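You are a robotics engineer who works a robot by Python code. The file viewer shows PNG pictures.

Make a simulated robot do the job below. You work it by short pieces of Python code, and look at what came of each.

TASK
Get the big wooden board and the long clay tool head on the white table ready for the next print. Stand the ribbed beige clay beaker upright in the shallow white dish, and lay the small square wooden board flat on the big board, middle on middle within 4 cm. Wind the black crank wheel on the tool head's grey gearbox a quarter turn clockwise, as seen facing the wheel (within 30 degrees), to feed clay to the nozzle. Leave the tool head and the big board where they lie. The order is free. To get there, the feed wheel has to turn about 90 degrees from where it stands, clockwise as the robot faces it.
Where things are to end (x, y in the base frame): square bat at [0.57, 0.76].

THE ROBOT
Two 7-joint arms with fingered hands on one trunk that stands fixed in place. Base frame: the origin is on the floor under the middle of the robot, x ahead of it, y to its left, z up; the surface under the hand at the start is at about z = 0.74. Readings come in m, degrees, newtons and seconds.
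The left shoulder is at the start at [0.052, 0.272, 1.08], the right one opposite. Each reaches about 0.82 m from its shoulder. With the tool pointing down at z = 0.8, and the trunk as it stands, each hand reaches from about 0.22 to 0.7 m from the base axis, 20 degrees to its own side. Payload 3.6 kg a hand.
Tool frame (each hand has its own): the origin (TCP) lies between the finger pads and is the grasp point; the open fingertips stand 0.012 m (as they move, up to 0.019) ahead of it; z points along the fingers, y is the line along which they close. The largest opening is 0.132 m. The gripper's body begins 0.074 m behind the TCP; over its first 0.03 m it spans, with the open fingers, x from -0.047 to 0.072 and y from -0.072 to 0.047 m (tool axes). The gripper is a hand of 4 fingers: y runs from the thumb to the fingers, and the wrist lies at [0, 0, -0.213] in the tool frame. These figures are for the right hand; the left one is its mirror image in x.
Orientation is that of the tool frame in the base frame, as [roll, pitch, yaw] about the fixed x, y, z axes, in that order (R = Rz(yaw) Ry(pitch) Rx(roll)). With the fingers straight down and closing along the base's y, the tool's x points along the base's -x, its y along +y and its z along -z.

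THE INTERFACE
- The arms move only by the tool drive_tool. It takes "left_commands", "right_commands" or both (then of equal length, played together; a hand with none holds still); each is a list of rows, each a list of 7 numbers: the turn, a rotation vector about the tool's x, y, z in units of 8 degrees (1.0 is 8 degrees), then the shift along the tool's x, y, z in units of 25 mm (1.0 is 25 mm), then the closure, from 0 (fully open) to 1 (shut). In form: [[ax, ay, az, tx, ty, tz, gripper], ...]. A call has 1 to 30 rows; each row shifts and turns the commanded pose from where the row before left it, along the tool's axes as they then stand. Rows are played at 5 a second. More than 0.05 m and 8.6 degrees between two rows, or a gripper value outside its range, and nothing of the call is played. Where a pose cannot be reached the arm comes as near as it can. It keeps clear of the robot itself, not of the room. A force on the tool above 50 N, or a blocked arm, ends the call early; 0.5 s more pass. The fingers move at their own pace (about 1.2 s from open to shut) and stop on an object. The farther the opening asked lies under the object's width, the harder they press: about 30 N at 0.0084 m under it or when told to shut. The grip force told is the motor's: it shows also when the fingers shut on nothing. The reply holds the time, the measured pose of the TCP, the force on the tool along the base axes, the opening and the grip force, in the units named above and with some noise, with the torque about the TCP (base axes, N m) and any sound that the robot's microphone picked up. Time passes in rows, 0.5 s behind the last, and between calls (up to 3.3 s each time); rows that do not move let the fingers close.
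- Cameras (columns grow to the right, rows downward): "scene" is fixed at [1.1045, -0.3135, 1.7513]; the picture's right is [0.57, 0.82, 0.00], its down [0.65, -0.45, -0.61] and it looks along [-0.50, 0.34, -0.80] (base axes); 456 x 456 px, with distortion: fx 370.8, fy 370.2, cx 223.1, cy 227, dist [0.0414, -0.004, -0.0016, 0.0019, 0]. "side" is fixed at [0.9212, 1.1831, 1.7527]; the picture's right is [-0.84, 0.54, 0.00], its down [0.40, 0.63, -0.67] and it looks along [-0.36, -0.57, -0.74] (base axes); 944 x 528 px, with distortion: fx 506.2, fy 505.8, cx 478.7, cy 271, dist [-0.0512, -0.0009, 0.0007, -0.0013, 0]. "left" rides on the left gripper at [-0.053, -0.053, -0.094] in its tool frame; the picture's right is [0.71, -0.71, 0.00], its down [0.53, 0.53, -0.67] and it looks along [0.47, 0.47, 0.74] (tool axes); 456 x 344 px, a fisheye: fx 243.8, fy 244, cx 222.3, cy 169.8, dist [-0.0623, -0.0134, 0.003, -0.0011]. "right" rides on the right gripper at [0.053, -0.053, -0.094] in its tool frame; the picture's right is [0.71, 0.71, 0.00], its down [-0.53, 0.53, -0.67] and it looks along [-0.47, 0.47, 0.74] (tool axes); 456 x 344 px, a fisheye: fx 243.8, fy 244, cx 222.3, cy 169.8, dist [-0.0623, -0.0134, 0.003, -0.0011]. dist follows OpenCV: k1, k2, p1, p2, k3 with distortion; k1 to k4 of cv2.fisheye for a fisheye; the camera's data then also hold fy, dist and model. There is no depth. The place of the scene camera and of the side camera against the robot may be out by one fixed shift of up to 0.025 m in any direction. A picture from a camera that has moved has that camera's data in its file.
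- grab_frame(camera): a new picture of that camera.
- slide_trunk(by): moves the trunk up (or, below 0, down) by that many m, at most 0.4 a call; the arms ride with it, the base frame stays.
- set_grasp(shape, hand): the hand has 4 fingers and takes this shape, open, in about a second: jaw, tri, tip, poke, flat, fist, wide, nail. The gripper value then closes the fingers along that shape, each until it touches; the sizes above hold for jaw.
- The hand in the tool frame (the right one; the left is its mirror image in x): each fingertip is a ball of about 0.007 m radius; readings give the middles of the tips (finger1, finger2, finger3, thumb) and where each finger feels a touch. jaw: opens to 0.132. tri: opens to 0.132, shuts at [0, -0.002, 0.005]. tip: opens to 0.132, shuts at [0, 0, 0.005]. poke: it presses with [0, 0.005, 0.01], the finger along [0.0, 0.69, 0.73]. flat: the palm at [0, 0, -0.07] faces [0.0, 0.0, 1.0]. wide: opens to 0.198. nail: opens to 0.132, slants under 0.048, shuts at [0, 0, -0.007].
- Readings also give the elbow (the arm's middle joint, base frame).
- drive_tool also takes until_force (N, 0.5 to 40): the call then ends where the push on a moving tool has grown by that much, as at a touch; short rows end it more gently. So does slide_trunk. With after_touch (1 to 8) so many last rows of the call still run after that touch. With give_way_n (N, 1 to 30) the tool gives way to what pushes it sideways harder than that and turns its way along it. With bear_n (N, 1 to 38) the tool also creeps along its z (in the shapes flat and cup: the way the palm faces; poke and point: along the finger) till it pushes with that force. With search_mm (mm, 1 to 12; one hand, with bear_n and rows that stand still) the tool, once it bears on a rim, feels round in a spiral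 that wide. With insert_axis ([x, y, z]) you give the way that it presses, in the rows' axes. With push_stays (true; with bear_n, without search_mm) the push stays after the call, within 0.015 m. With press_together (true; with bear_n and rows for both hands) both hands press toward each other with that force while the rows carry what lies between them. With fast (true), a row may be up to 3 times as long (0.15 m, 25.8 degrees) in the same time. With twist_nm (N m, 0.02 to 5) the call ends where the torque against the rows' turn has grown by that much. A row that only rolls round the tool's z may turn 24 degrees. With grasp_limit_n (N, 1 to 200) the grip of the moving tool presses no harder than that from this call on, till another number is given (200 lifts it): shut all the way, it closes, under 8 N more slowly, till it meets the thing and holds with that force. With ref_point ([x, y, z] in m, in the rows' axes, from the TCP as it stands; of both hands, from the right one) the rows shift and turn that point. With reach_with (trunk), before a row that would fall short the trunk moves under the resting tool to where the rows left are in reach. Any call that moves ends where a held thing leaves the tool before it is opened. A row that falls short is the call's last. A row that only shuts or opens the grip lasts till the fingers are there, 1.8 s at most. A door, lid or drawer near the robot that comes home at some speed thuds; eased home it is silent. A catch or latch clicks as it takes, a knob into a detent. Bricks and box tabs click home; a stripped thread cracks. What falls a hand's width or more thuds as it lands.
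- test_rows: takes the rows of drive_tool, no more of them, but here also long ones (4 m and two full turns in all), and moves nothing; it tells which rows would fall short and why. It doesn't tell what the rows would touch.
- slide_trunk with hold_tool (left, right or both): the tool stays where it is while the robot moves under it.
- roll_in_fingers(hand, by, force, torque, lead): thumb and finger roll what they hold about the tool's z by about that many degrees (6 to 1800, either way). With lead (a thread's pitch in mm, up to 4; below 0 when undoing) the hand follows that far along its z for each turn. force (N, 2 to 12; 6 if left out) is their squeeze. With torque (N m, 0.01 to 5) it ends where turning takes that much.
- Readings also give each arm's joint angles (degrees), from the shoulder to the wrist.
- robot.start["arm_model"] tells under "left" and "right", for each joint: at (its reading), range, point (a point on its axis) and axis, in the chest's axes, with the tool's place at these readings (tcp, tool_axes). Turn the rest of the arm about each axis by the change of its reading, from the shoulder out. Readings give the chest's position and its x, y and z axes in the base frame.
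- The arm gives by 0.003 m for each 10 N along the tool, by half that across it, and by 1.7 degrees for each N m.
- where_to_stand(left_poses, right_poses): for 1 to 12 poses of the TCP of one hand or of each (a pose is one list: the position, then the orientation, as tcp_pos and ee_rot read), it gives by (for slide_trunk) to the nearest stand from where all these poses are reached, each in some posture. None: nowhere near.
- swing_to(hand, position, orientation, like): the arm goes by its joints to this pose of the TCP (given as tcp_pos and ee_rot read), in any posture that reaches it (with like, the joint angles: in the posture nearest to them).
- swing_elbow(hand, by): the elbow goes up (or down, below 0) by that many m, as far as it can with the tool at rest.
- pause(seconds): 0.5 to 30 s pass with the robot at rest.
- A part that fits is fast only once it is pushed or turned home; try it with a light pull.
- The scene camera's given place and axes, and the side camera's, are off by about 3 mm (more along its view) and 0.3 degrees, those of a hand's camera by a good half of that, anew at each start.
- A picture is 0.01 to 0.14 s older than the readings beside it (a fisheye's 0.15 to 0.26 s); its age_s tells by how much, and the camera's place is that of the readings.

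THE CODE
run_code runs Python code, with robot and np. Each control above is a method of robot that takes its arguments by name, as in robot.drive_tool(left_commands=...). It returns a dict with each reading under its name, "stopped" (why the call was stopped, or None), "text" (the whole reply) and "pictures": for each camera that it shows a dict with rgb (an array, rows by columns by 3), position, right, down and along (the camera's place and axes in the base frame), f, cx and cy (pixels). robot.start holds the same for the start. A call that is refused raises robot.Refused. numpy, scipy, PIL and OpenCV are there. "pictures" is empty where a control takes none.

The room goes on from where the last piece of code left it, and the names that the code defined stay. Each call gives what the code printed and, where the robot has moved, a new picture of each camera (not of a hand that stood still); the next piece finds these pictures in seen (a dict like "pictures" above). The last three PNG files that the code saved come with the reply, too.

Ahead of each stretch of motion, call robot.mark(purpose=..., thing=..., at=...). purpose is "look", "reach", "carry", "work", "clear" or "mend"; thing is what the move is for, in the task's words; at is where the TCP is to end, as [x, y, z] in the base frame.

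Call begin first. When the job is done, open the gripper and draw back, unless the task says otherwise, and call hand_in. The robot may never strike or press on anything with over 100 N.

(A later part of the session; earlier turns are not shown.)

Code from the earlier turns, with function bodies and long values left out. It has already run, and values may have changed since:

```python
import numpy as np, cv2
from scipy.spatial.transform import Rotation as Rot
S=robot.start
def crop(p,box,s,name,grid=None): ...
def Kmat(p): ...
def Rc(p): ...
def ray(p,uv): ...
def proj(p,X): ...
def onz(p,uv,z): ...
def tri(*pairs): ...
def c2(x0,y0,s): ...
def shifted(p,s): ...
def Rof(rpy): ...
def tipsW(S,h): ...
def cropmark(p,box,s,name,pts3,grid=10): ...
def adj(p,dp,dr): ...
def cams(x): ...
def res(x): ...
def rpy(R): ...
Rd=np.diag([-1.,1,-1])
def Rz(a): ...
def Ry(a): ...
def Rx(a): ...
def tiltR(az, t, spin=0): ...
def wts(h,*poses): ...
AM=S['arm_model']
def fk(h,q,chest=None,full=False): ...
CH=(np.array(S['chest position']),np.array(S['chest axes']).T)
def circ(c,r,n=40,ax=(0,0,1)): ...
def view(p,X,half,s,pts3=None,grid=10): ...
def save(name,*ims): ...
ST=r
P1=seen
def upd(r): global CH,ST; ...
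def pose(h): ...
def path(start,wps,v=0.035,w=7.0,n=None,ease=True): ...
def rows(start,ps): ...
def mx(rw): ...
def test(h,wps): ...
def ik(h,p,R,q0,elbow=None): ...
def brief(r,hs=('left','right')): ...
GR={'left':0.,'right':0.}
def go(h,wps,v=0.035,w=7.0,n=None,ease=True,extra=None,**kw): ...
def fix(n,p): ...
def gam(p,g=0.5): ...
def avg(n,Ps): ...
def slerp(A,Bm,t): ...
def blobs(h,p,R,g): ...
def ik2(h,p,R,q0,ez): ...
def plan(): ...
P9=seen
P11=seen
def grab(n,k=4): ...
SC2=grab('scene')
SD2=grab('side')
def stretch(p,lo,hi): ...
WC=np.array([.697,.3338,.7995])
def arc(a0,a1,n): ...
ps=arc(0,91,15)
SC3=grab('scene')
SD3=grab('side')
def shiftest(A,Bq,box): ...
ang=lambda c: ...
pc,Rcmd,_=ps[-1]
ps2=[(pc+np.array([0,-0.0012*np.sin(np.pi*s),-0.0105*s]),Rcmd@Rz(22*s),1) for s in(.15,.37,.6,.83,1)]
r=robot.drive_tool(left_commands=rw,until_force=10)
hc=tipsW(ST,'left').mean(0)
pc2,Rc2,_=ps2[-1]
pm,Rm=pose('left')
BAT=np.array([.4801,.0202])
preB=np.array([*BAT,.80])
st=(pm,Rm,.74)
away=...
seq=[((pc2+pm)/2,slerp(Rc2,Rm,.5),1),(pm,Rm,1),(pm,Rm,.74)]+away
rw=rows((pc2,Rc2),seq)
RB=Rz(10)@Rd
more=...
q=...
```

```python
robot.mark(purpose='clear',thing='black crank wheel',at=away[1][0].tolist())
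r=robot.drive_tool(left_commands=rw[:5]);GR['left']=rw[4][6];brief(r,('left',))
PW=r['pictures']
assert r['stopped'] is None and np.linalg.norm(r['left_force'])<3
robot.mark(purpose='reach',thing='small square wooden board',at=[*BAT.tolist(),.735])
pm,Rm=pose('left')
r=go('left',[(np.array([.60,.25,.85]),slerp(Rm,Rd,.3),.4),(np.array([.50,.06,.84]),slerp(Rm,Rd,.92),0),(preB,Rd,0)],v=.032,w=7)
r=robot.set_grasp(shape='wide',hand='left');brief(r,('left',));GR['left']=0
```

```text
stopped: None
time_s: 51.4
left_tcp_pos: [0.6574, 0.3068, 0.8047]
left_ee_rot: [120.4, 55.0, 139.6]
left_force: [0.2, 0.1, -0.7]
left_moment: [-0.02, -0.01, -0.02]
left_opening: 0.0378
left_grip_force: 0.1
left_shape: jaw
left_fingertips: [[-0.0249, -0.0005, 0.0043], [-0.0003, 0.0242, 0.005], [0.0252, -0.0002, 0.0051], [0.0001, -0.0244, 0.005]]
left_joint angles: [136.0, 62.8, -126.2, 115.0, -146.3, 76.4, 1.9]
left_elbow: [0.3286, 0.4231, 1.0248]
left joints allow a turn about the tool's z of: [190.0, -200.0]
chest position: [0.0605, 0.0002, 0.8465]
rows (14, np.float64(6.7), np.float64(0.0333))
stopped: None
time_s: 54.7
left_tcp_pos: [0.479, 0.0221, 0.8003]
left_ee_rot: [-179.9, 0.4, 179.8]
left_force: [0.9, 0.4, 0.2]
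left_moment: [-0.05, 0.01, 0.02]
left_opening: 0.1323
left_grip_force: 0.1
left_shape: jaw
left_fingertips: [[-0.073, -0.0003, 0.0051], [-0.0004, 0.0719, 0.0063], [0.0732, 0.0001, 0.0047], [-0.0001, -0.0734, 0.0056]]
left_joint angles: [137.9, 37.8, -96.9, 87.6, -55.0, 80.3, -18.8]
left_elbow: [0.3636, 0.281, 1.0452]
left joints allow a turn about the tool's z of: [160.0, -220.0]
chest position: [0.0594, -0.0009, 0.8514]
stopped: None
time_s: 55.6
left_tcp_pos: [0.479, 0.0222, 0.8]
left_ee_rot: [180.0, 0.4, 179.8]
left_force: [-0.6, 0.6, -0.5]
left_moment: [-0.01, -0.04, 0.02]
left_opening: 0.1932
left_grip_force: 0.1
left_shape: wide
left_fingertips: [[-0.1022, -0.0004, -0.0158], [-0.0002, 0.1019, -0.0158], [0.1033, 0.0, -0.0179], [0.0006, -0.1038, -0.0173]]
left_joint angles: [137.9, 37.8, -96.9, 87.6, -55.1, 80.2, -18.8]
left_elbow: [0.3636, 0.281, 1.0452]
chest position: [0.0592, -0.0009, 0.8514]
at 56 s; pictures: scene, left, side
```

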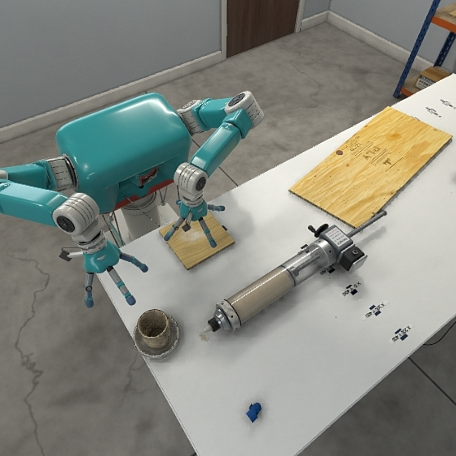

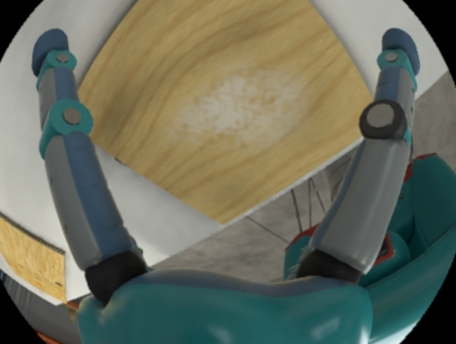

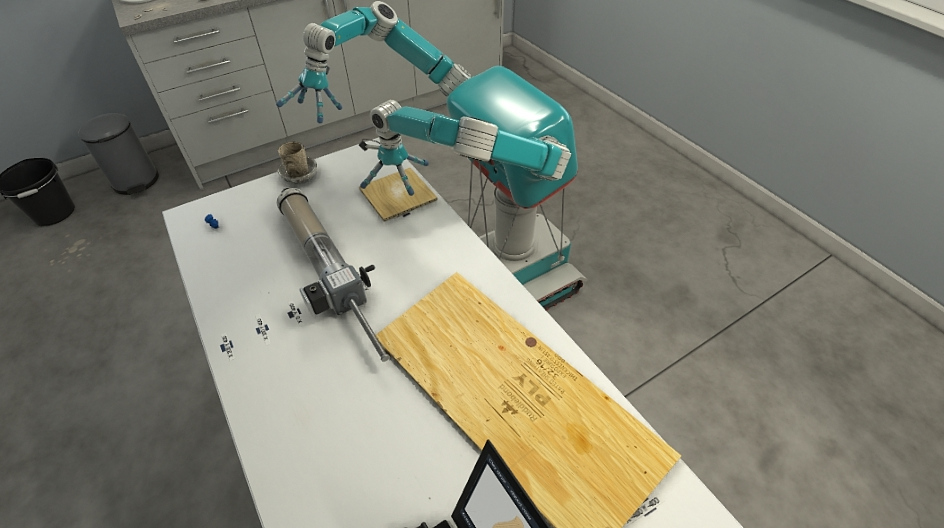

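```python
P16=seen;S16=ST
SC4=grab('scene');SD4=grab('side');LB=grab('left')
def hmodel(a): 
    c=np.array([.6895,.3322,.8003])+Rx(a)@np.array([0,0,.0203]);return np.array([c,c+[.022,0,0]])
m=np.vstack([hmodel(a) for a in(0,60,90,120)])
save('a.png',view(gam(SC4,.7),[.71,.33,.8],20,14,m),view(gam(SD4,.7),[.71,.33,.8],20,14,m))
def sq(c,z,h=.09,yaw=0,n=12):
    t=np.linspace(-h,h,n);e=np.vstack([np.c_[t,t*0+h],np.c_[t,t*0-h],np.c_[t*0+h,t],np.c_[t*0-h,t]])@Rz(yaw)[:2,:2].T
    return np.c_[e+c,np.full(len(e),z)]
def over(p,pts3,s=3,box=None):
    box=box or (0,0,p['rgb'].shape[1],p['rgb'].shape[0]);im=crop(p,box,s,'tmp.jpg',20)
    for u,v in proj(p,pts3): cv2.circle(im,(int((u-box[0]+.5)*s),int((v-box[1]+.5)*s)),2,(255,0,0),-1)
    return im
save('b.png',over(LB,sq(BAT,.7505)))
m=np.vstack([sq(BAT,.7505),sq(BAT,.74)])
save('c.png',over(P9['right'],m,8,(400,120,456,230)),over(P11['right'],m,8,(380,95,456,205)))
```

```text
box (298, 208, 338, 248) s 14
box (347, 254, 387, 294) s 14
at 56 s; pictures: a.png, b.png, c.png
```

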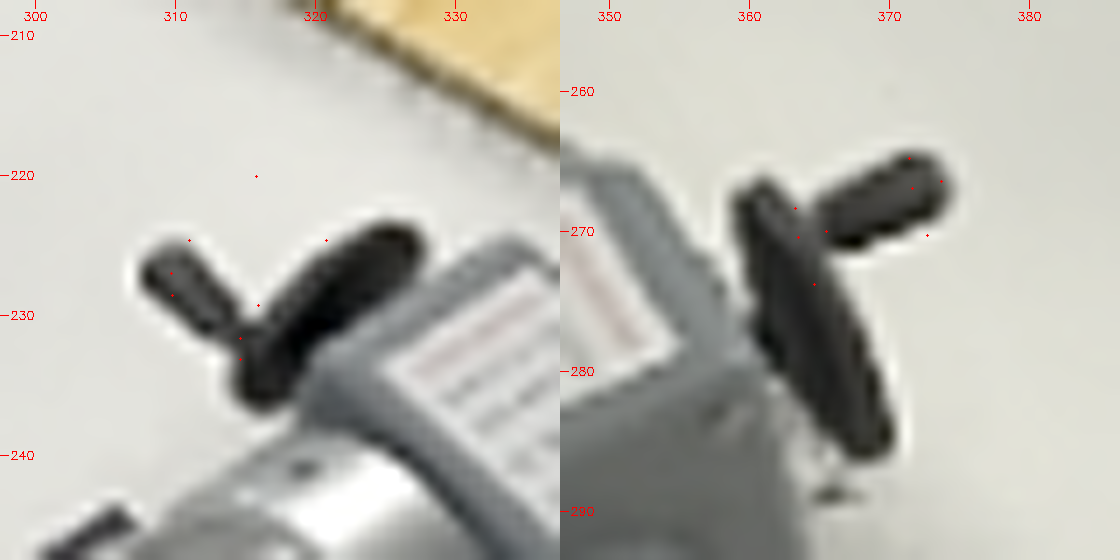

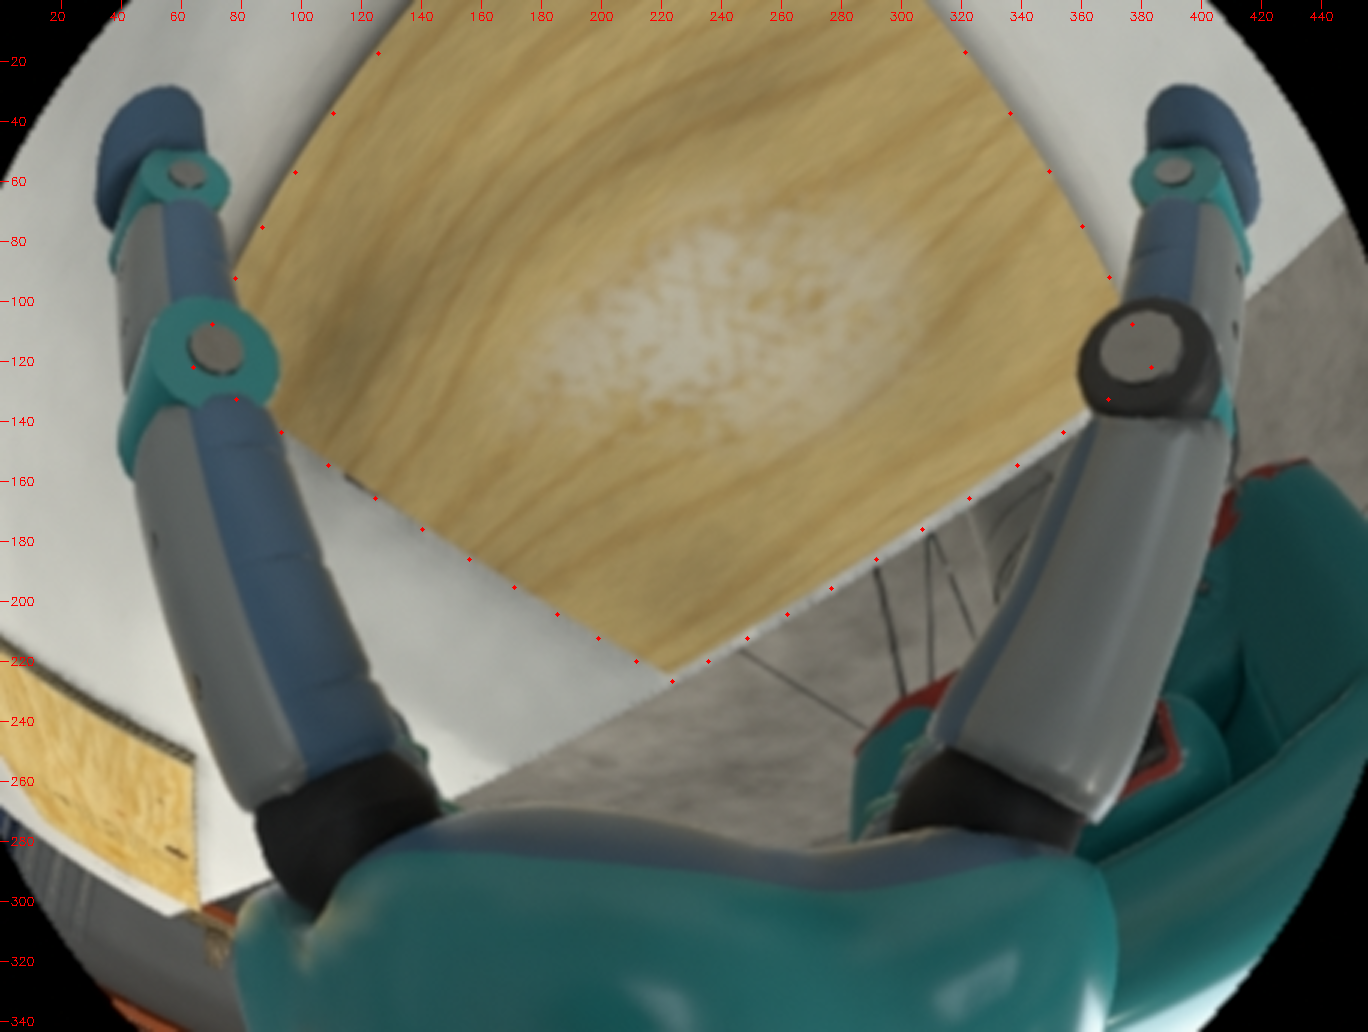

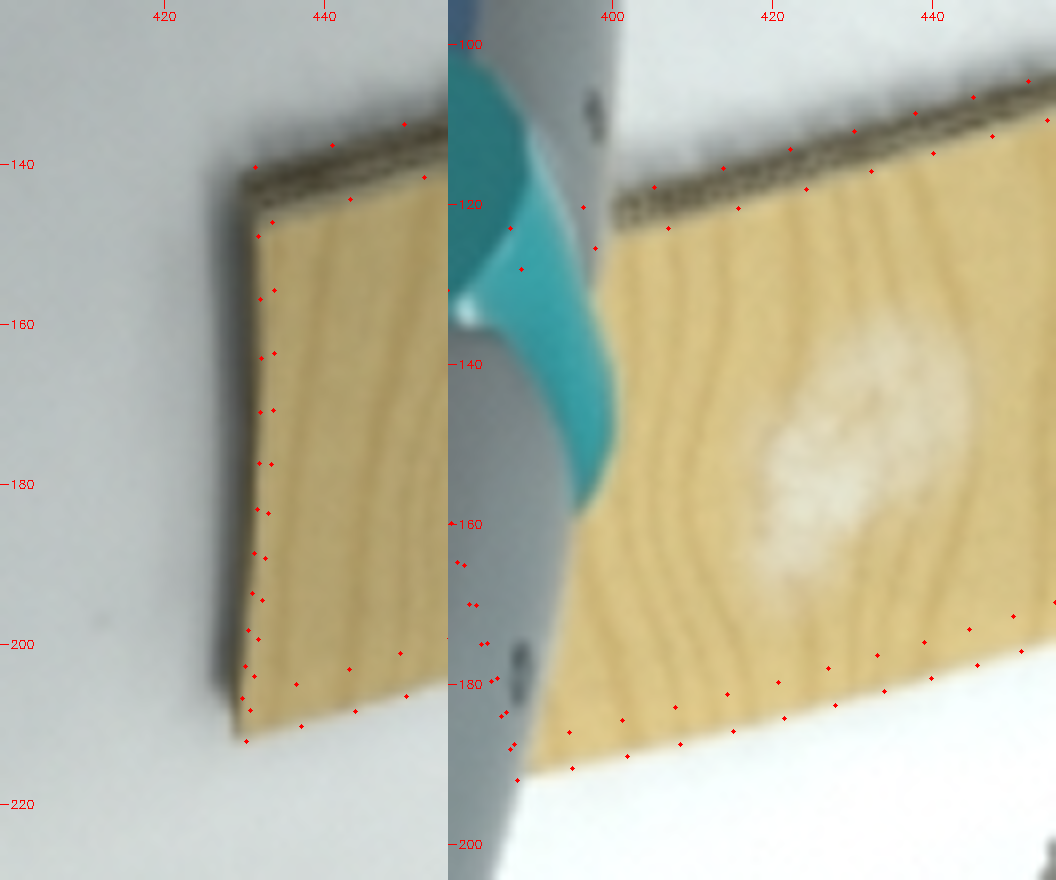

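```python
tl=tipsW(ST,'left');c0=pose('left')[0]+[0,0,.04]
save('a.png',view(gam(SD4,.8),c0,45,10,tl),view(gam(SC4,.8),c0,45,10,tl))
RV=grab('right');print(proj(RV,tl))
save('b.png',over(gam(RV,.8),tl,7,(330,100,456,260)))
for uv in[(335,108),(237,275),(405,0),(925,0),(1010,118),(1115,295),(282,432),(668,671),(1085,412)]:
    print(uv,onz(LB,(uv[0]/3-.5,uv[1]/3-.5),.750))
# finger joints seen by the hand camera, in the finger's own plane (tool frame)
pT,RT=pose('left')
def inplane(p,uv,axis,off):
    o,d=ray(p,uv);o=RT.T@(o-pT);d=RT.T@d;return o+d*(off-o[axis])/d[axis]
for nm,uv in[('knuckle',(216,348)),('distal',(187,174)),('tip end',(165,88))]:
    print(nm,inplane(LB,(uv[0]/3-.5,uv[1]/3-.5),1,-.008 if nm!='tip end' else 0))
print(proj(LB,tl)*3)
```

```text
box (349, 123, 439, 213) s 10
box (149, 172, 239, 262) s 10
[[378.3103 203.5171]
 [428.292  216.2911]
 [473.9982 177.9916]
 [432.8314 151.0912]]
(335, 108) [0.5708 0.0273 0.75  ]
(237, 275) [0.5702 0.0767 0.75  ]
(405, 0) [ 0.5734 -0.0003  0.75  ]
(925, 0) [ 0.502  -0.0706  0.75  ]
(1010, 118) [ 0.471  -0.0691  0.75  ]
(1115, 295) [ 0.4173 -0.0691  0.75  ]
(282, 432) [0.5374 0.1103 0.75  ]
(668, 671) [0.3951 0.1074 0.75  ]
(1085, 412) [ 0.3913 -0.0455  0.75  ]
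knuckle [-0.0658 -0.008  -0.0416]
distal [-0.0856 -0.008  -0.0218]
tip end [-0.1115  0.      0.0058]
[[ 116.1879  148.7841]
 [ 368.5469  760.2233]
 [ 969.5113  768.9767]
 [1232.6575  153.02  ]]
at 56 s; pictures: a.png, b.png
```

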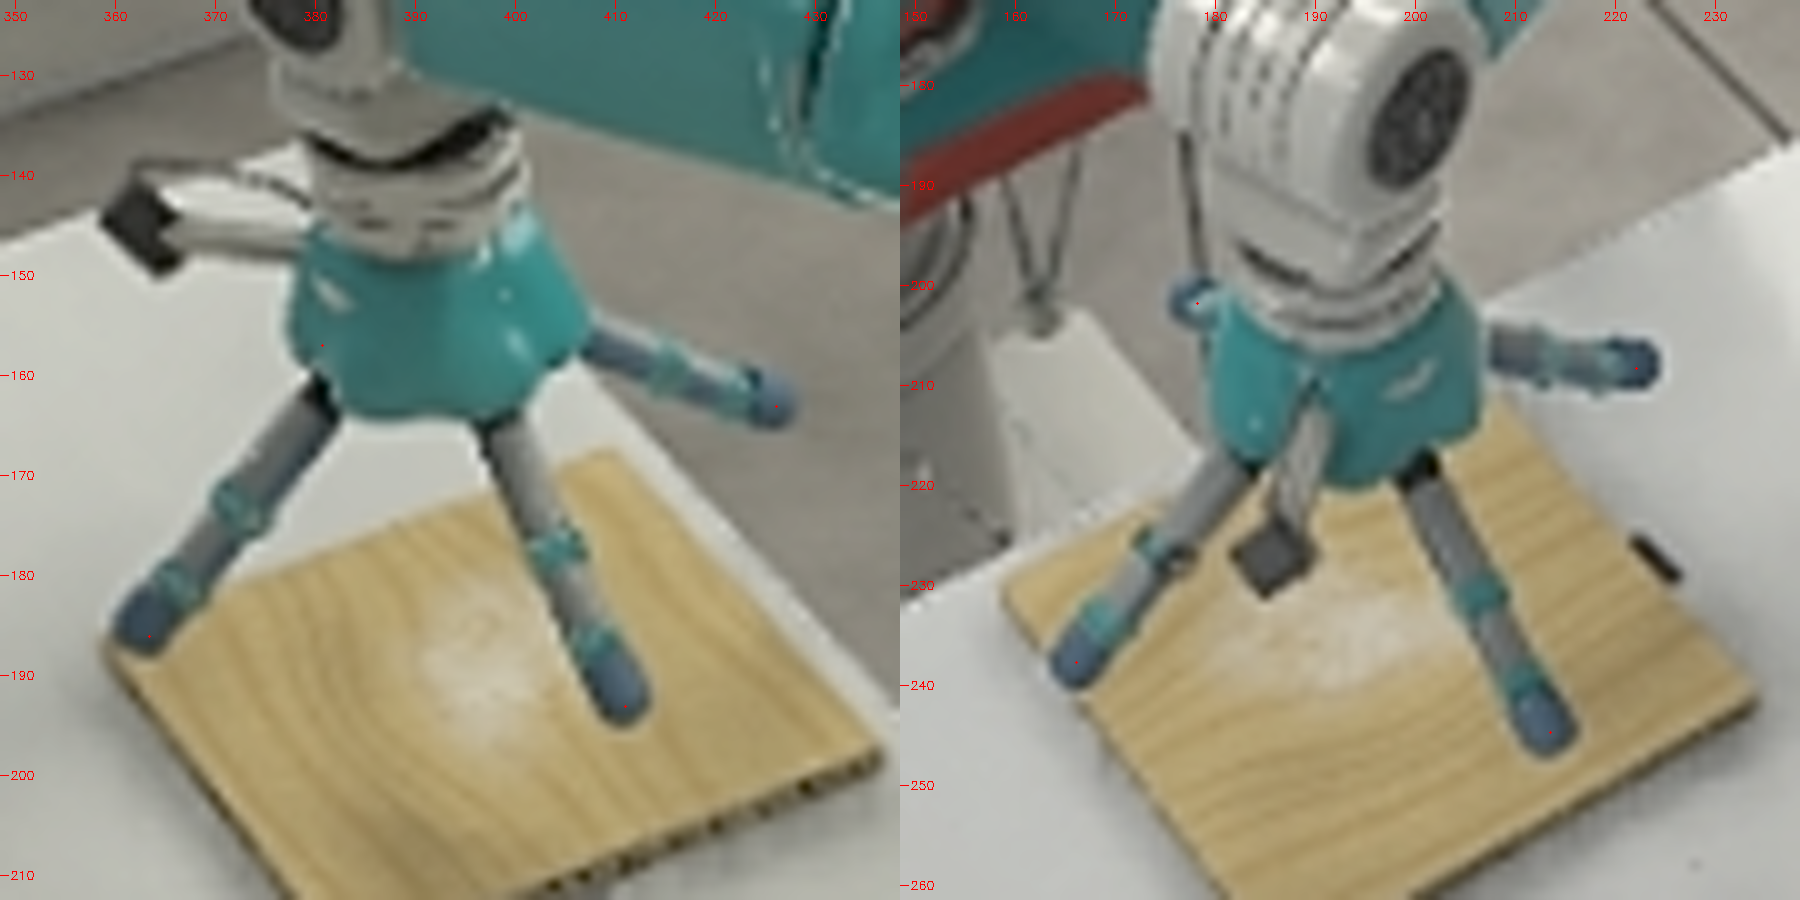

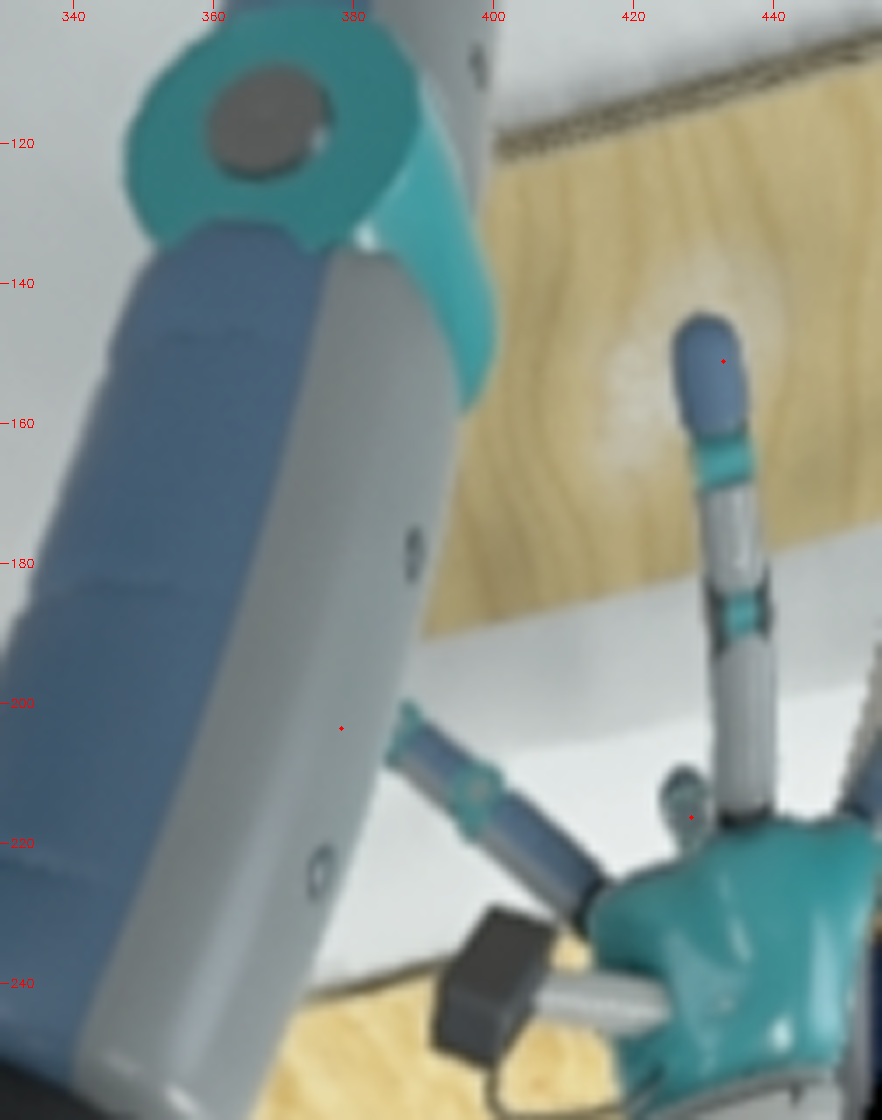

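```python
BAT=np.array([.481,.020])
robot.mark(purpose='reach',thing='small square wooden board',at=[*BAT.tolist(),.7375])
r=go('left',[([*BAT,.7375],Rd,0)],v=.016,grasp_limit_n=30)
print(tipsW(ST,'left'))
```

```text
rows (6, np.float64(0.1), np.float64(0.0149))
stopped: None
time_s: 57.1
left_tcp_pos: [0.4813, 0.02, 0.7371]
left_ee_rot: [-179.7, 0.0, 179.9]
left_force: [-0.6, 0.5, 0.2]
left_moment: [-0.01, 0.0, 0.0]
left_opening: 0.1968
left_grip_force: 0.1
left_shape: wide
left_fingertips: [[-0.1024, -0.0001, -0.0163], [-0.0003, 0.1016, -0.0142], [0.1042, 0.0009, -0.0166], [0.0002, -0.1043, -0.0182]]
left_joint angles: [132.6, 36.2, -99.1, 91.2, -59.8, 73.4, -16.1]
left_elbow: [0.3783, 0.2835, 1.016]
left joints allow a turn about the tool's z of: [160.0, -220.0]
chest position: [0.0592, -0.0009, 0.8514]
[[ 0.5837  0.0198  0.7534]
 [ 0.4818  0.1217  0.7508]
 [ 0.3771  0.0212  0.7537]
 [ 0.4809 -0.0842  0.7558]]
at 57 s; pictures: scene, left, side
```

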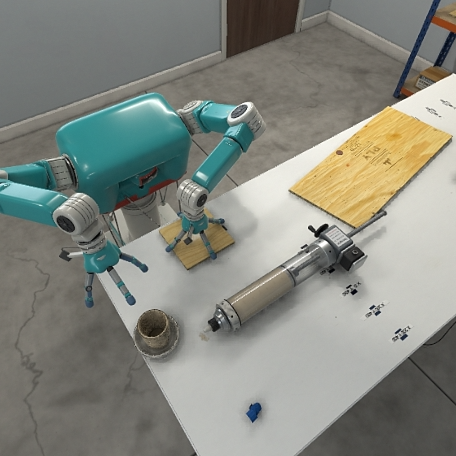

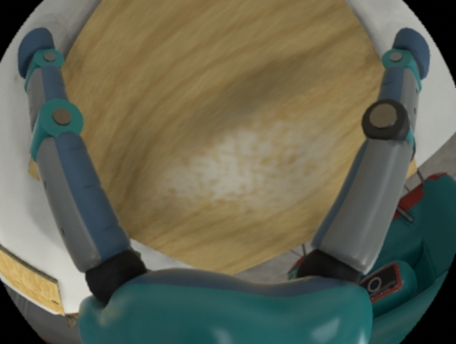

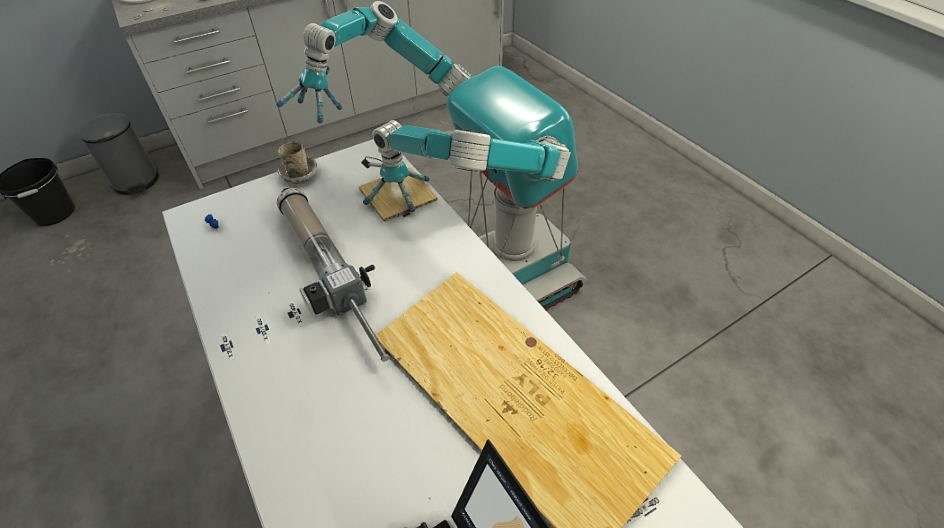

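```python
P17=seen;S17=ST
r=robot.drive_tool(left_commands=[[0,0,0,0,0,0,1.]]*2,grasp_limit_n=30);GR['left']=1;brief(r,('left',));print(tipsW(ST,'left'))
```

```text
stopped: None
time_s: 58.8
left_tcp_pos: [0.4809, 0.0203, 0.7386]
left_ee_rot: [-179.7, 0.0, 179.9]
left_force: [-1.2, -0.7, 2.9]
left_mean force: [0.2, -0.41, 1.44]
left_moment: [0.02, 0.11, 0.07]
left_opening: 0.1864
left_grip_force: 4.9
left_shape: wide
left_fingertips: [[-0.0978, -0.0006, -0.0124], [0.0004, 0.0995, -0.0133], [0.1, -0.0004, -0.0125], [-0.0001, -0.0937, -0.0108]]
left_touch: [[-0.0897, -0.0003, -0.0134], [-0.0004, 0.0918, -0.0145], [0.0909, 0.0, -0.013], [0.0001, -0.0884, -0.0119]]
left_joint angles: [132.6, 36.1, -99.1, 90.9, -59.7, 73.6, -16.3]
left_elbow: [0.3784, 0.2827, 1.0179]
left joints allow a turn about the tool's z of: [160.0, -220.0]
chest position: [0.059, -0.001, 0.8514]
[[ 0.5787  0.0196  0.751 ]
 [ 0.4807  0.1199  0.7514]
 [ 0.3809  0.0201  0.7511]
 [ 0.4808 -0.0733  0.7499]]
at 59 s; pictures: scene, left, side
```

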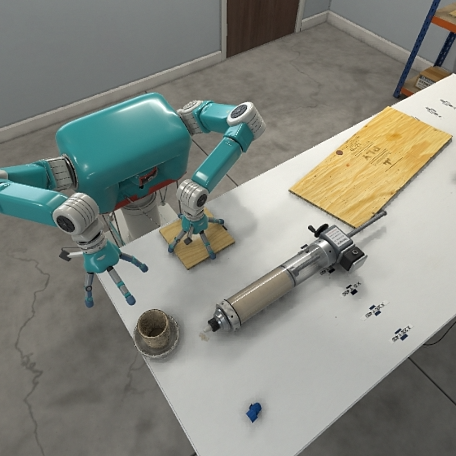

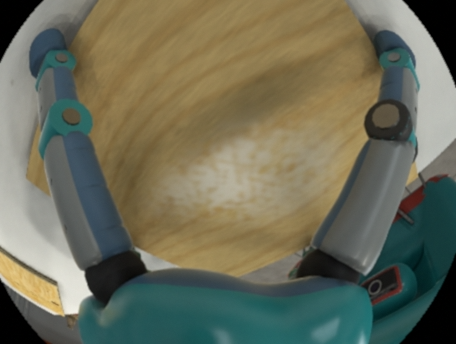

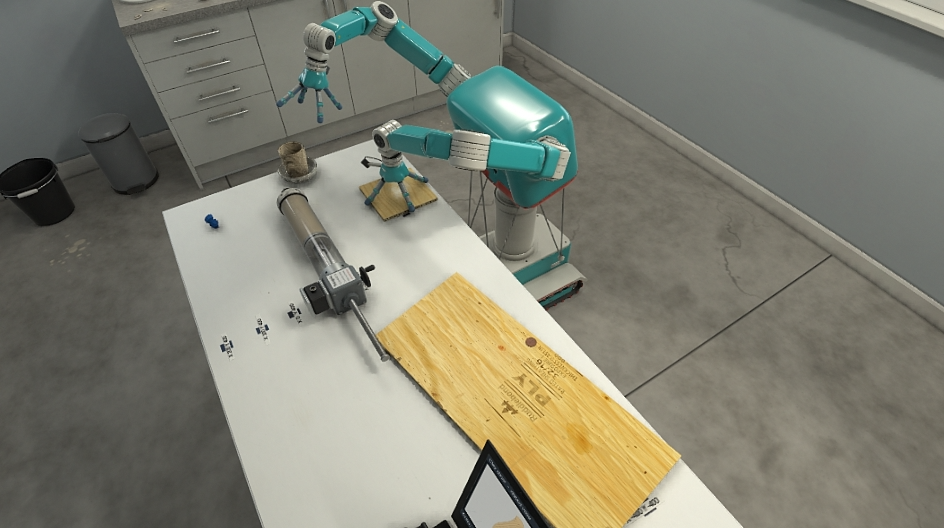

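```python
P18=seen;S18=ST
robot.mark(purpose='carry',thing='small square wooden board',at=[.52,.648,.752])
rw=[[0,0,0,0,0,-z/.025,1.] for z in(.001,.002,.003,.003,.003,0,0)]
r=robot.drive_tool(left_commands=rw);brief(r,('left',));print(tipsW(ST,'left'))
```

```text
stopped: None
time_s: 60.7
left_tcp_pos: [0.482, 0.0197, 0.7497]
left_ee_rot: [-179.7, 0.1, 179.9]
left_force: [1.5, 0.1, 2.8]
left_mean force: [0.22, -0.37, 0.89]
left_moment: [0.01, -0.02, 0.03]
left_opening: 0.1805
left_grip_force: 5.2
left_shape: wide
left_fingertips: [[-0.0926, 0.0, -0.0058], [-0.0003, 0.0947, -0.0081], [0.0954, -0.0005, -0.0087], [0.0009, -0.0893, -0.0061]]
left_touch: [[-0.0889, -0.0002, -0.002], [0.0, 0.0947, -0.0027], -, [-0.0003, -0.086, -0.0016]]
left_joint angles: [133.3, 36.5, -98.4, 90.3, -59.0, 74.9, -16.7]
left_elbow: [0.3781, 0.2839, 1.0208]
left joints allow a turn about the tool's z of: [160.0, -220.0]
chest position: [0.0591, -0.0009, 0.8514]
[[ 0.5746  0.0196  0.7557]
 [ 0.4825  0.1144  0.7573]
 [ 0.3866  0.0194  0.7582]
 [ 0.4809 -0.0696  0.7563]]
at 61 s; pictures: scene, left, side
```

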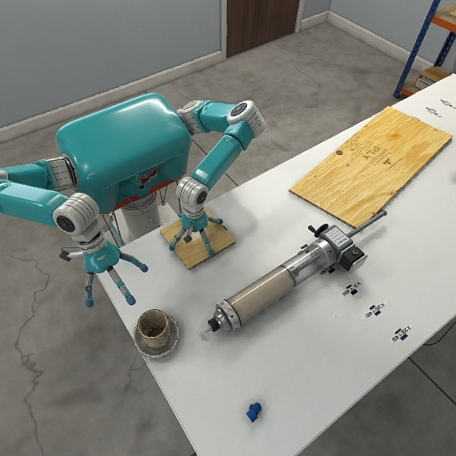

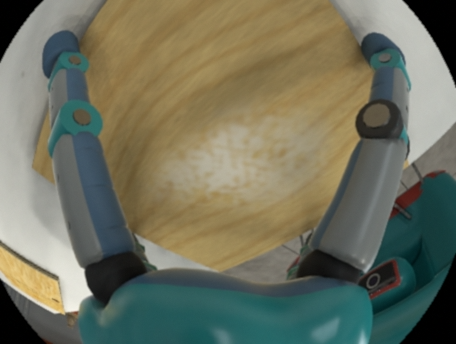

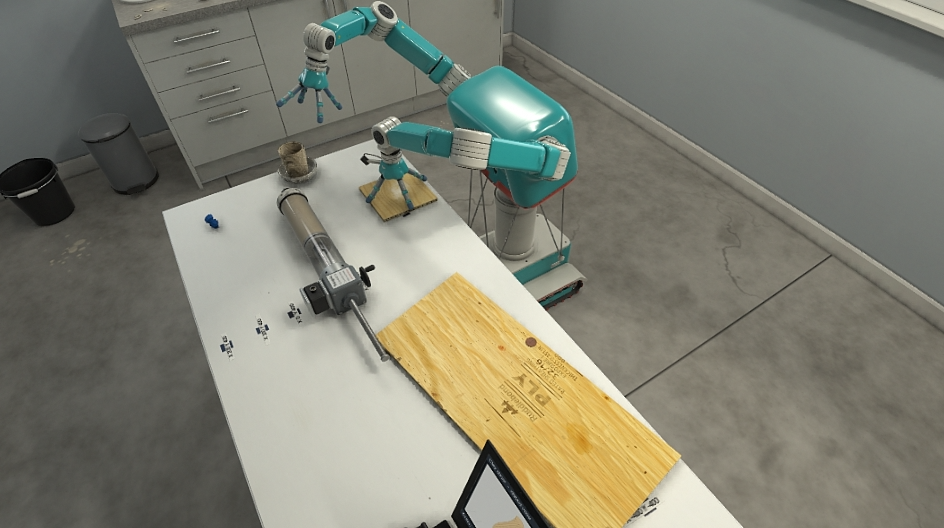

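```python
P19=seen;S19=ST
for uv in[(455,797),(668,686),(880,567),(1050,455),(1250,297),(1340,213)]: print(onz(LB,(uv[0]/3-.5,uv[1]/3-.5),.74))
print('side',[onz(SD4,uv,.74) for uv in[(385,135.5),(500,263),(624,396),(693,471),(744,527)]])
print('left0',[onz(P1['left'],uv,.74) for uv in[(296,0),(202,75),(116,168)]])
def HR(psi,gam_,roll=-45): return Rz(psi)@tiltR(0,90-gam_,0)@Rz(roll)
print(HR(0,0)@np.array([-.053,-.053,-.094]))
rng=np.random.default_rng(0)
lo=np.array(AM['left']['range'])[:,0];hi=np.array(AM['left']['range'])[:,1]
for psi,yt in[(0,.30),(-20,.32),(-35,.35),(-45,.36),(-35,.2)]:
    R=HR(psi,0);p=np.array([.352,yt,.746]);sols=[]
    for k in range(10):
        q,e,el=ik('left',p,R,rng.uniform(lo,hi))
        if e<.5: sols.append((np.round(q),el,np.minimum(q-lo,hi-q).min()))
    sols.sort(key=lambda s:-s[2]);print(psi,yt,wts('left',(p,R)))
    for s in sols[:4]: print('   ',s[0],s[1],round(s[2]))
```

```text
[0.3792 0.2753 0.74  ]
[0.3788 0.124  0.74  ]
[0.3759 0.0338 0.74  ]
[ 0.3754 -0.0301  0.74  ]
[ 0.3763 -0.1182  0.74  ]
[ 0.3762 -0.1786  0.74  ]
side [array([ 0.3728, -0.2984,  0.74  ]), array([0.378 , 0.4287, 0.74  ]), array([0.3729, 0.9019, 0.74  ]), array([0.3717, 1.0994, 0.74  ]), array([0.3716, 1.2259, 0.74  ])]
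left0 [array([0.3714, 0.3013, 0.74  ]), array([0.3739, 0.4544, 0.74  ]), array([0.3761, 0.6724, 0.74  ])]
[-0.094  0.     0.075]
0 0.3 by: 0.2
-20 0.32 by: 0.1
-35 0.35 by: 0.0
    [-37.  47.  35. 143. 140. -23.  58.] [-0.1093  0.5098  0.7345] 1
    [-19.  25.  42. 144. -71.  48. -93.] [-0.0781  0.4281  0.6176] 0
    [-51.  65.  34. 142.  27.  20. 172.] [-0.0855  0.5535  0.8356] 0
    [-19.  25.  42. 144. -71.  48. -93.] [-0.0783  0.4284  0.6179] 0
-45 0.36 by: 0.0
    [ -41.   61.   36.  134.  -10.   33. -148.] [-0.0818  0.5489  0.7923] 10
    [-15.  30.  44. 135. 121. -58.  80.] [-0.0538  0.4546  0.6213] 9
    [-13.  28.  46. 136. 119. -61.  82.] [-0.0449  0.4442  0.6091] 8
    [ -3.  19.  52. 136. 112. -74.  89.] [-0.0039  0.405   0.5713] 8
-35 0.2 by: 0.1
at 61 s; pictures: scene, side
```

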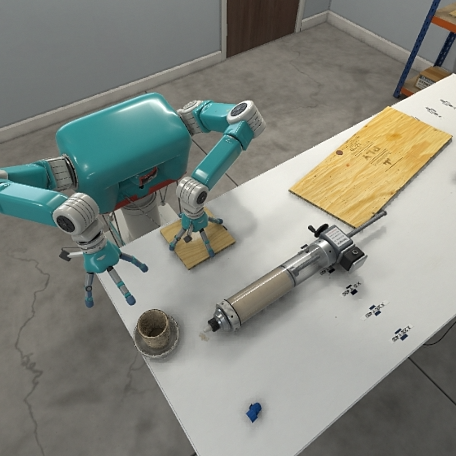

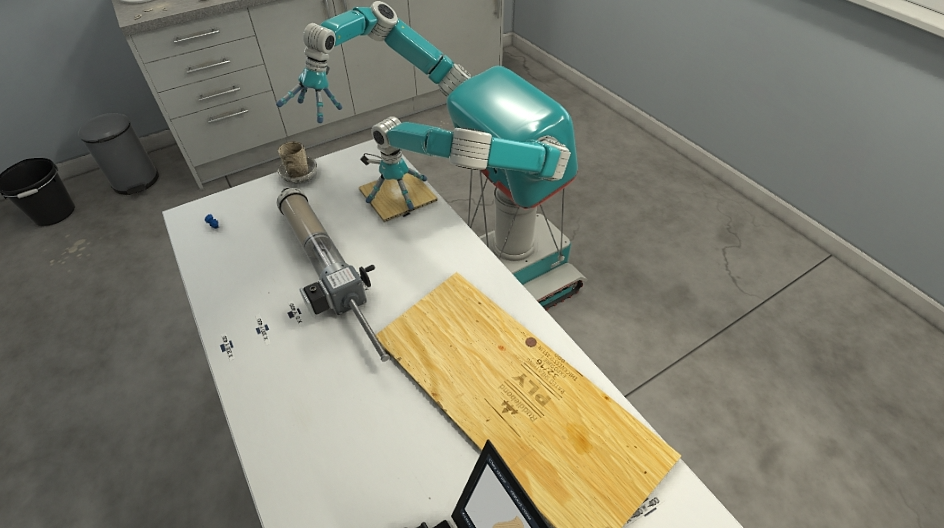

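```python
CHnow=CH;CH0=(np.array(S['chest position']),np.array(S['chest axes']).T)
def sols(p,R,k=14):
    out=[]
    for _ in range(k):
        q,e,el=ik('left',p,R,rng.uniform(lo,hi))
        if e<.5: out.append((q,el,np.minimum(q-lo,hi-q).min()))
    return sorted(out,key=lambda s:-s[2])
CH=CH0
for psi,yt in[(-25,.2),(-15,.25),(-35,.15)]:
    R=HR(psi,0);p=np.array([.347,yt,.746]);print(psi,yt,wts('left',(p,R),(p-R[:,2]*.055,R)))
    for s in sols(p,R)[:5]: print('   ',np.round(s[0]),s[1],round(s[2]))
for psi in(10,30):
  for gm,z,s in((15,.80,-.065),(45,.79,-.10)):
    R=HR(psi,gm);p=np.array([.571,.761,z])+s*np.array([np.cos(np.radians(psi)),np.sin(np.radians(psi)),0]);print('place',psi,gm,wts('left',(p,R),([.347,.2,.746],HR(-25,0))))
    for s in sols(p,R)[:3]: print('   ',np.round(s[0]),s[1],round(s[2]))
CH=CHnow
```

```text
-25 0.2 by: 0.2
    [-25.  30. -25. 125.  52.   7.  97.] [-0.0977  0.4224  0.8004] 19
    [ -24.   33.  -28.  125. -114.  -10.  -96.] [-0.0892  0.4359  0.8042] 19
    [ -21.   37.  -31.  125. -104.  -14. -104.] [-0.0755  0.4544  0.8103] 19
    [-21.  38. -32. 125.  77.  15.  75.] [-0.0736  0.4567  0.8111] 19
    [-16.  45. -39. 126.  85.  24.  71.] [-0.0431  0.4872  0.8243] 18
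-15 0.25 by: 0.2
    [ -35.    2.   -4.  125.  -80.   21. -143.] [-0.1436  0.2763  0.7886] 19
    [-34.  11. -10. 125. 115. -11.  26.] [-0.1437  0.3257  0.7924] 19
    [ -17.   50.  -41.  126.  -90.  -37. -111.] [-0.0419  0.5069  0.8436] 18
    [  49.   59. -123.  127.  -71.  -97. -101.] [0.2218 0.5134 0.9303] 17
    [  4.  63. -68. 127.  97.  60.  71.] [0.0536 0.5464 0.88  ] 17
-35 0.15 by: 0.2
    [ -29.    1.  -10.  123.  -92.   34. -134.] [-0.1157  0.2763  0.7723] 21
    [-29.   0.  -9. 123.  87. -36.  46.] [-0.1157  0.2699  0.7725] 21
    [ -24.   21.  -22.  123.  -78.   13. -138.] [-0.0954  0.3769  0.7787] 21
    [ -6.  47. -48. 124.  87.  23.  71.] [0.0064 0.4969 0.8216] 20
    [  -5.   48.  -49.  124.  -93.  -24. -109.] [0.0111 0.4996 0.8237] 20
place 10 15 by: 0.2
    [ 13.  43.  41.  63.  80. -41.  78.] [0.1059 0.5041 0.8365] 61
    [   4.   57.   18.   63.  -70.   24. -105.] [0.0697 0.5468 0.883 ] 61
    [   3.   60.   12.   63.  -61.   21. -109.] [0.0661 0.5548 0.8958] 61
place 10 45 by: 0.2
    [  3.  79.  -3.  67.  95. -38. 117.] [0.0696 0.5881 0.9875] 55
    [  3.  79.  -2.  67.  94. -38. 117.] [0.0694 0.5877 0.9854] 55
    [  60.   98. -100.   69.   -4.   16. -109.] [0.1231 0.5821 1.0988] 47
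place 30 15 by: 0.2
    [   1.   68.   -7.   81.  -12.  -24. -137.] [0.0619 0.571  0.9286] 35
    [ 53.  91. -97.  83. 148.  39. 109.] [0.1432 0.5799 1.0657] 16
    [  19.   24.   49.   82. -150.   38.  -69.] [0.1414 0.4232 0.7864] 14
place 30 45 by: 0.2
    [ 70.  19. 105.  86. -26. -72.  67.] [0.339  0.3466 0.9414] 42
    [ 21.  35.  43.  85.  21. -75. 128.] [0.1506 0.4684 0.8205] 40
    [ 27.  29.  51.  85.  14. -78. 120.] [0.1792 0.442  0.8153] 37
at 61 s; pictures: scene, side
```

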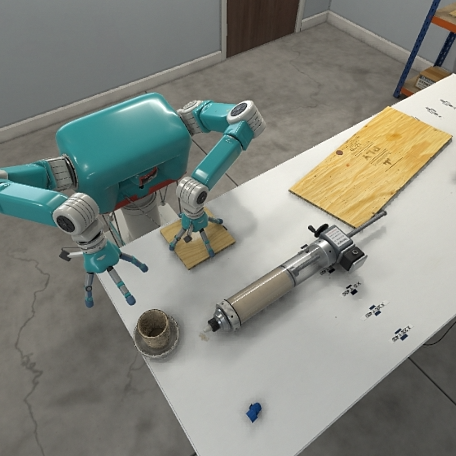

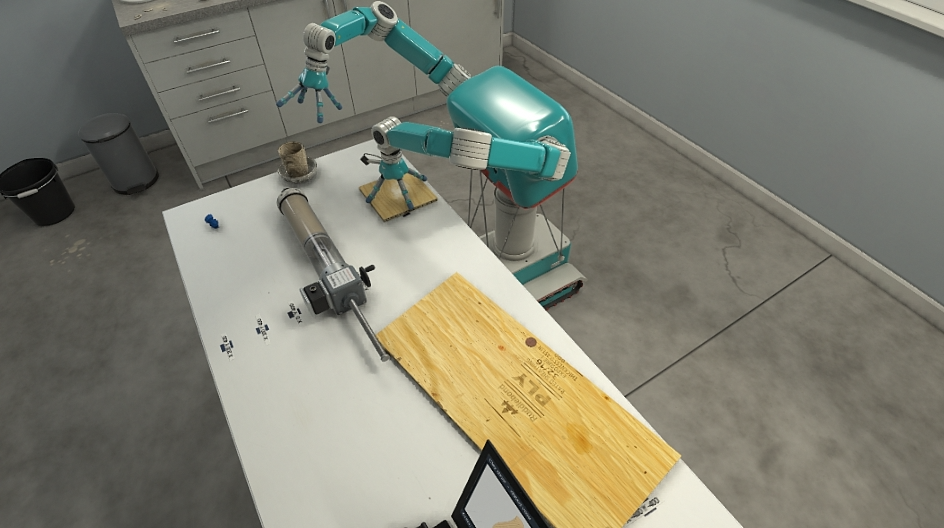

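```python
psi=-25.;hd=np.array([np.cos(np.radians(psi)),np.sin(np.radians(psi))])
Tp=np.array([.351,.20]);BC=Tp+.06*hd;print(BC)
RS=Rz(psi)@Rd
robot.mark(purpose='mend',thing='small square wooden board',at=[.4805,.0215,.737])
st=(*pose('left'),0)
rw=[[0,0,0,0,0,0,0.]]+rows(st,path(st,[(np.array([.4805,.0215,.7368]),Rd,0)],n=2,ease=False))+[[0,0,0,0,0,0,0.],[0,0,0,0,0,0,1.]]
t=robot.test_rows(left_commands=rows(st,[(np.array([.4805,.0215,.737]),Rd,0),(np.array([*BC,.737]),RS,0),(np.array([*BC,.79]),RS,0)]))['text'];print(t);assert t.startswith('every')
r=robot.drive_tool(left_commands=rw,grasp_limit_n=8);GR['left']=1;brief(r,('left',));print(tipsW(ST,'left'))
```

```text
[0.4054 0.1746]
every row is in reach
left fingertips at the last pose, as now bent (base frame): [[0.489, 0.135, 0.795], [0.445, 0.26, 0.798], [0.318, 0.214, 0.799], [0.367, 0.093, 0.796]]
stopped: None
time_s: 63.2
left_tcp_pos: [0.4799, 0.0211, 0.7382]
left_ee_rot: [179.7, -0.1, -179.7]
left_force: [1.0, -0.7, 3.1]
left_mean force: [0.22, 0.48, 0.99]
left_moment: [0.05, -0.07, 0.01]
left_opening: 0.1923
left_grip_force: 4.7
left_shape: wide
left_fingertips: [[-0.101, 0.0002, -0.0145], [0.0003, 0.1009, -0.0142], [0.0984, -0.0004, -0.0113], [-0.0002, -0.1016, -0.0136]]
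left_touch: [[-0.0908, 0.0003, -0.0151], [0.0, 0.0916, -0.0143], [0.0894, 0.0001, -0.0144], -]
left_joint angles: [134.5, 36.2, -100.6, 91.3, -58.3, 73.4, -16.1]
left_elbow: [0.3741, 0.2822, 1.0195]
left joints allow a turn about the tool's z of: [160.0, -220.0]
chest position: [0.0607, 0.0005, 0.8469]
[[ 0.5809  0.0218  0.7525]
 [ 0.4791  0.1219  0.7529]
 [ 0.3815  0.0201  0.7497]
 [ 0.4807 -0.0806  0.7513]]
at 63 s; pictures: scene, left, side
```

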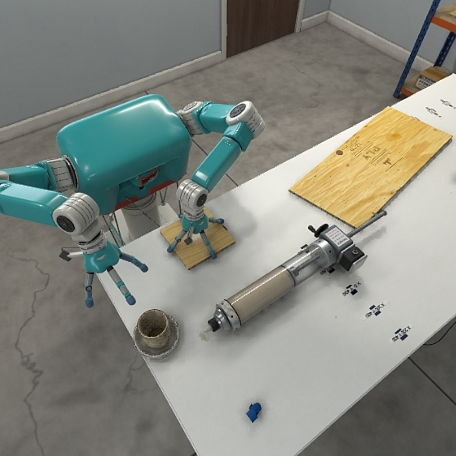

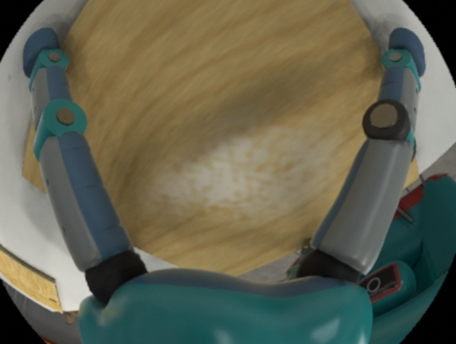

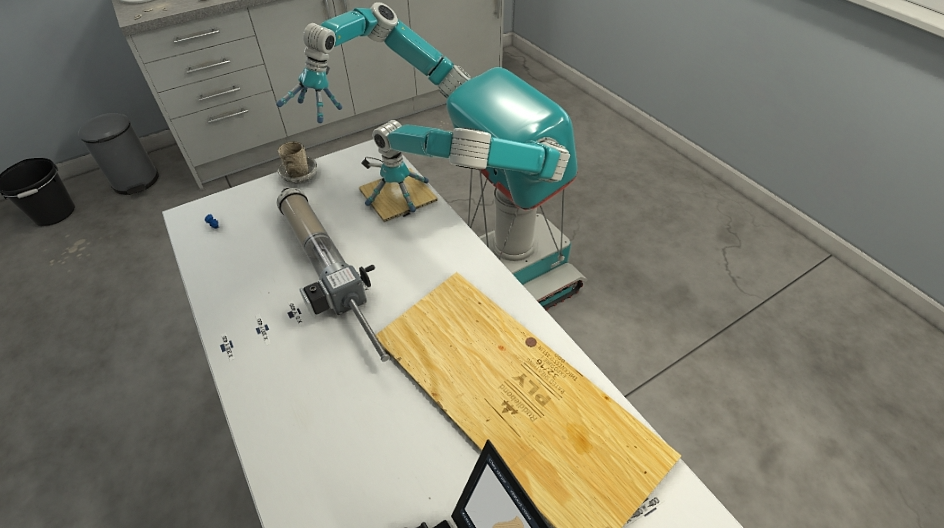

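```python
robot.mark(purpose='carry',thing='small square wooden board',at=[*BC.tolist(),.737])
r=go('left',[([*(BC+[.002,0]),.7372],RS,1)],v=.015,w=3);print(tipsW(ST,'left'))
```

```text
rows (14, np.float64(2.1), np.float64(0.0139))
stopped: None
time_s: 67.2
left_tcp_pos: [0.4072, 0.173, 0.7378]
left_ee_rot: [-179.8, 0.0, 155.0]
left_force: [1.2, -1.3, 5.6]
left_moment: [-0.03, 0.0, 0.07]
left_opening: 0.1905
left_grip_force: 5.4
left_shape: wide
left_fingertips: [[-0.0993, -0.0003, -0.0129], [0.0005, 0.0981, -0.0115], [0.0984, -0.0004, -0.0113], [-0.0006, -0.0991, -0.0131]]
left_touch: [[-0.0912, 0.0004, -0.0136], [0.0003, 0.0882, -0.0136], [0.0889, 0.0003, -0.0139], [-0.0003, -0.0919, -0.0131]]
left_joint angles: [133.3, 67.3, -100.6, 124.5, -65.5, 72.8, -38.1]
left_elbow: [0.319, 0.4385, 1.0229]
left joints allow a turn about the tool's z of: [140.0, -230.0]
chest position: [0.0596, -0.001, 0.8499]
[[0.4971 0.1308 0.7507]
 [0.4482 0.2622 0.749 ]
 [0.3179 0.2143 0.7491]
 [0.3659 0.083  0.7512]]
at 67 s; pictures: scene, left, side
```

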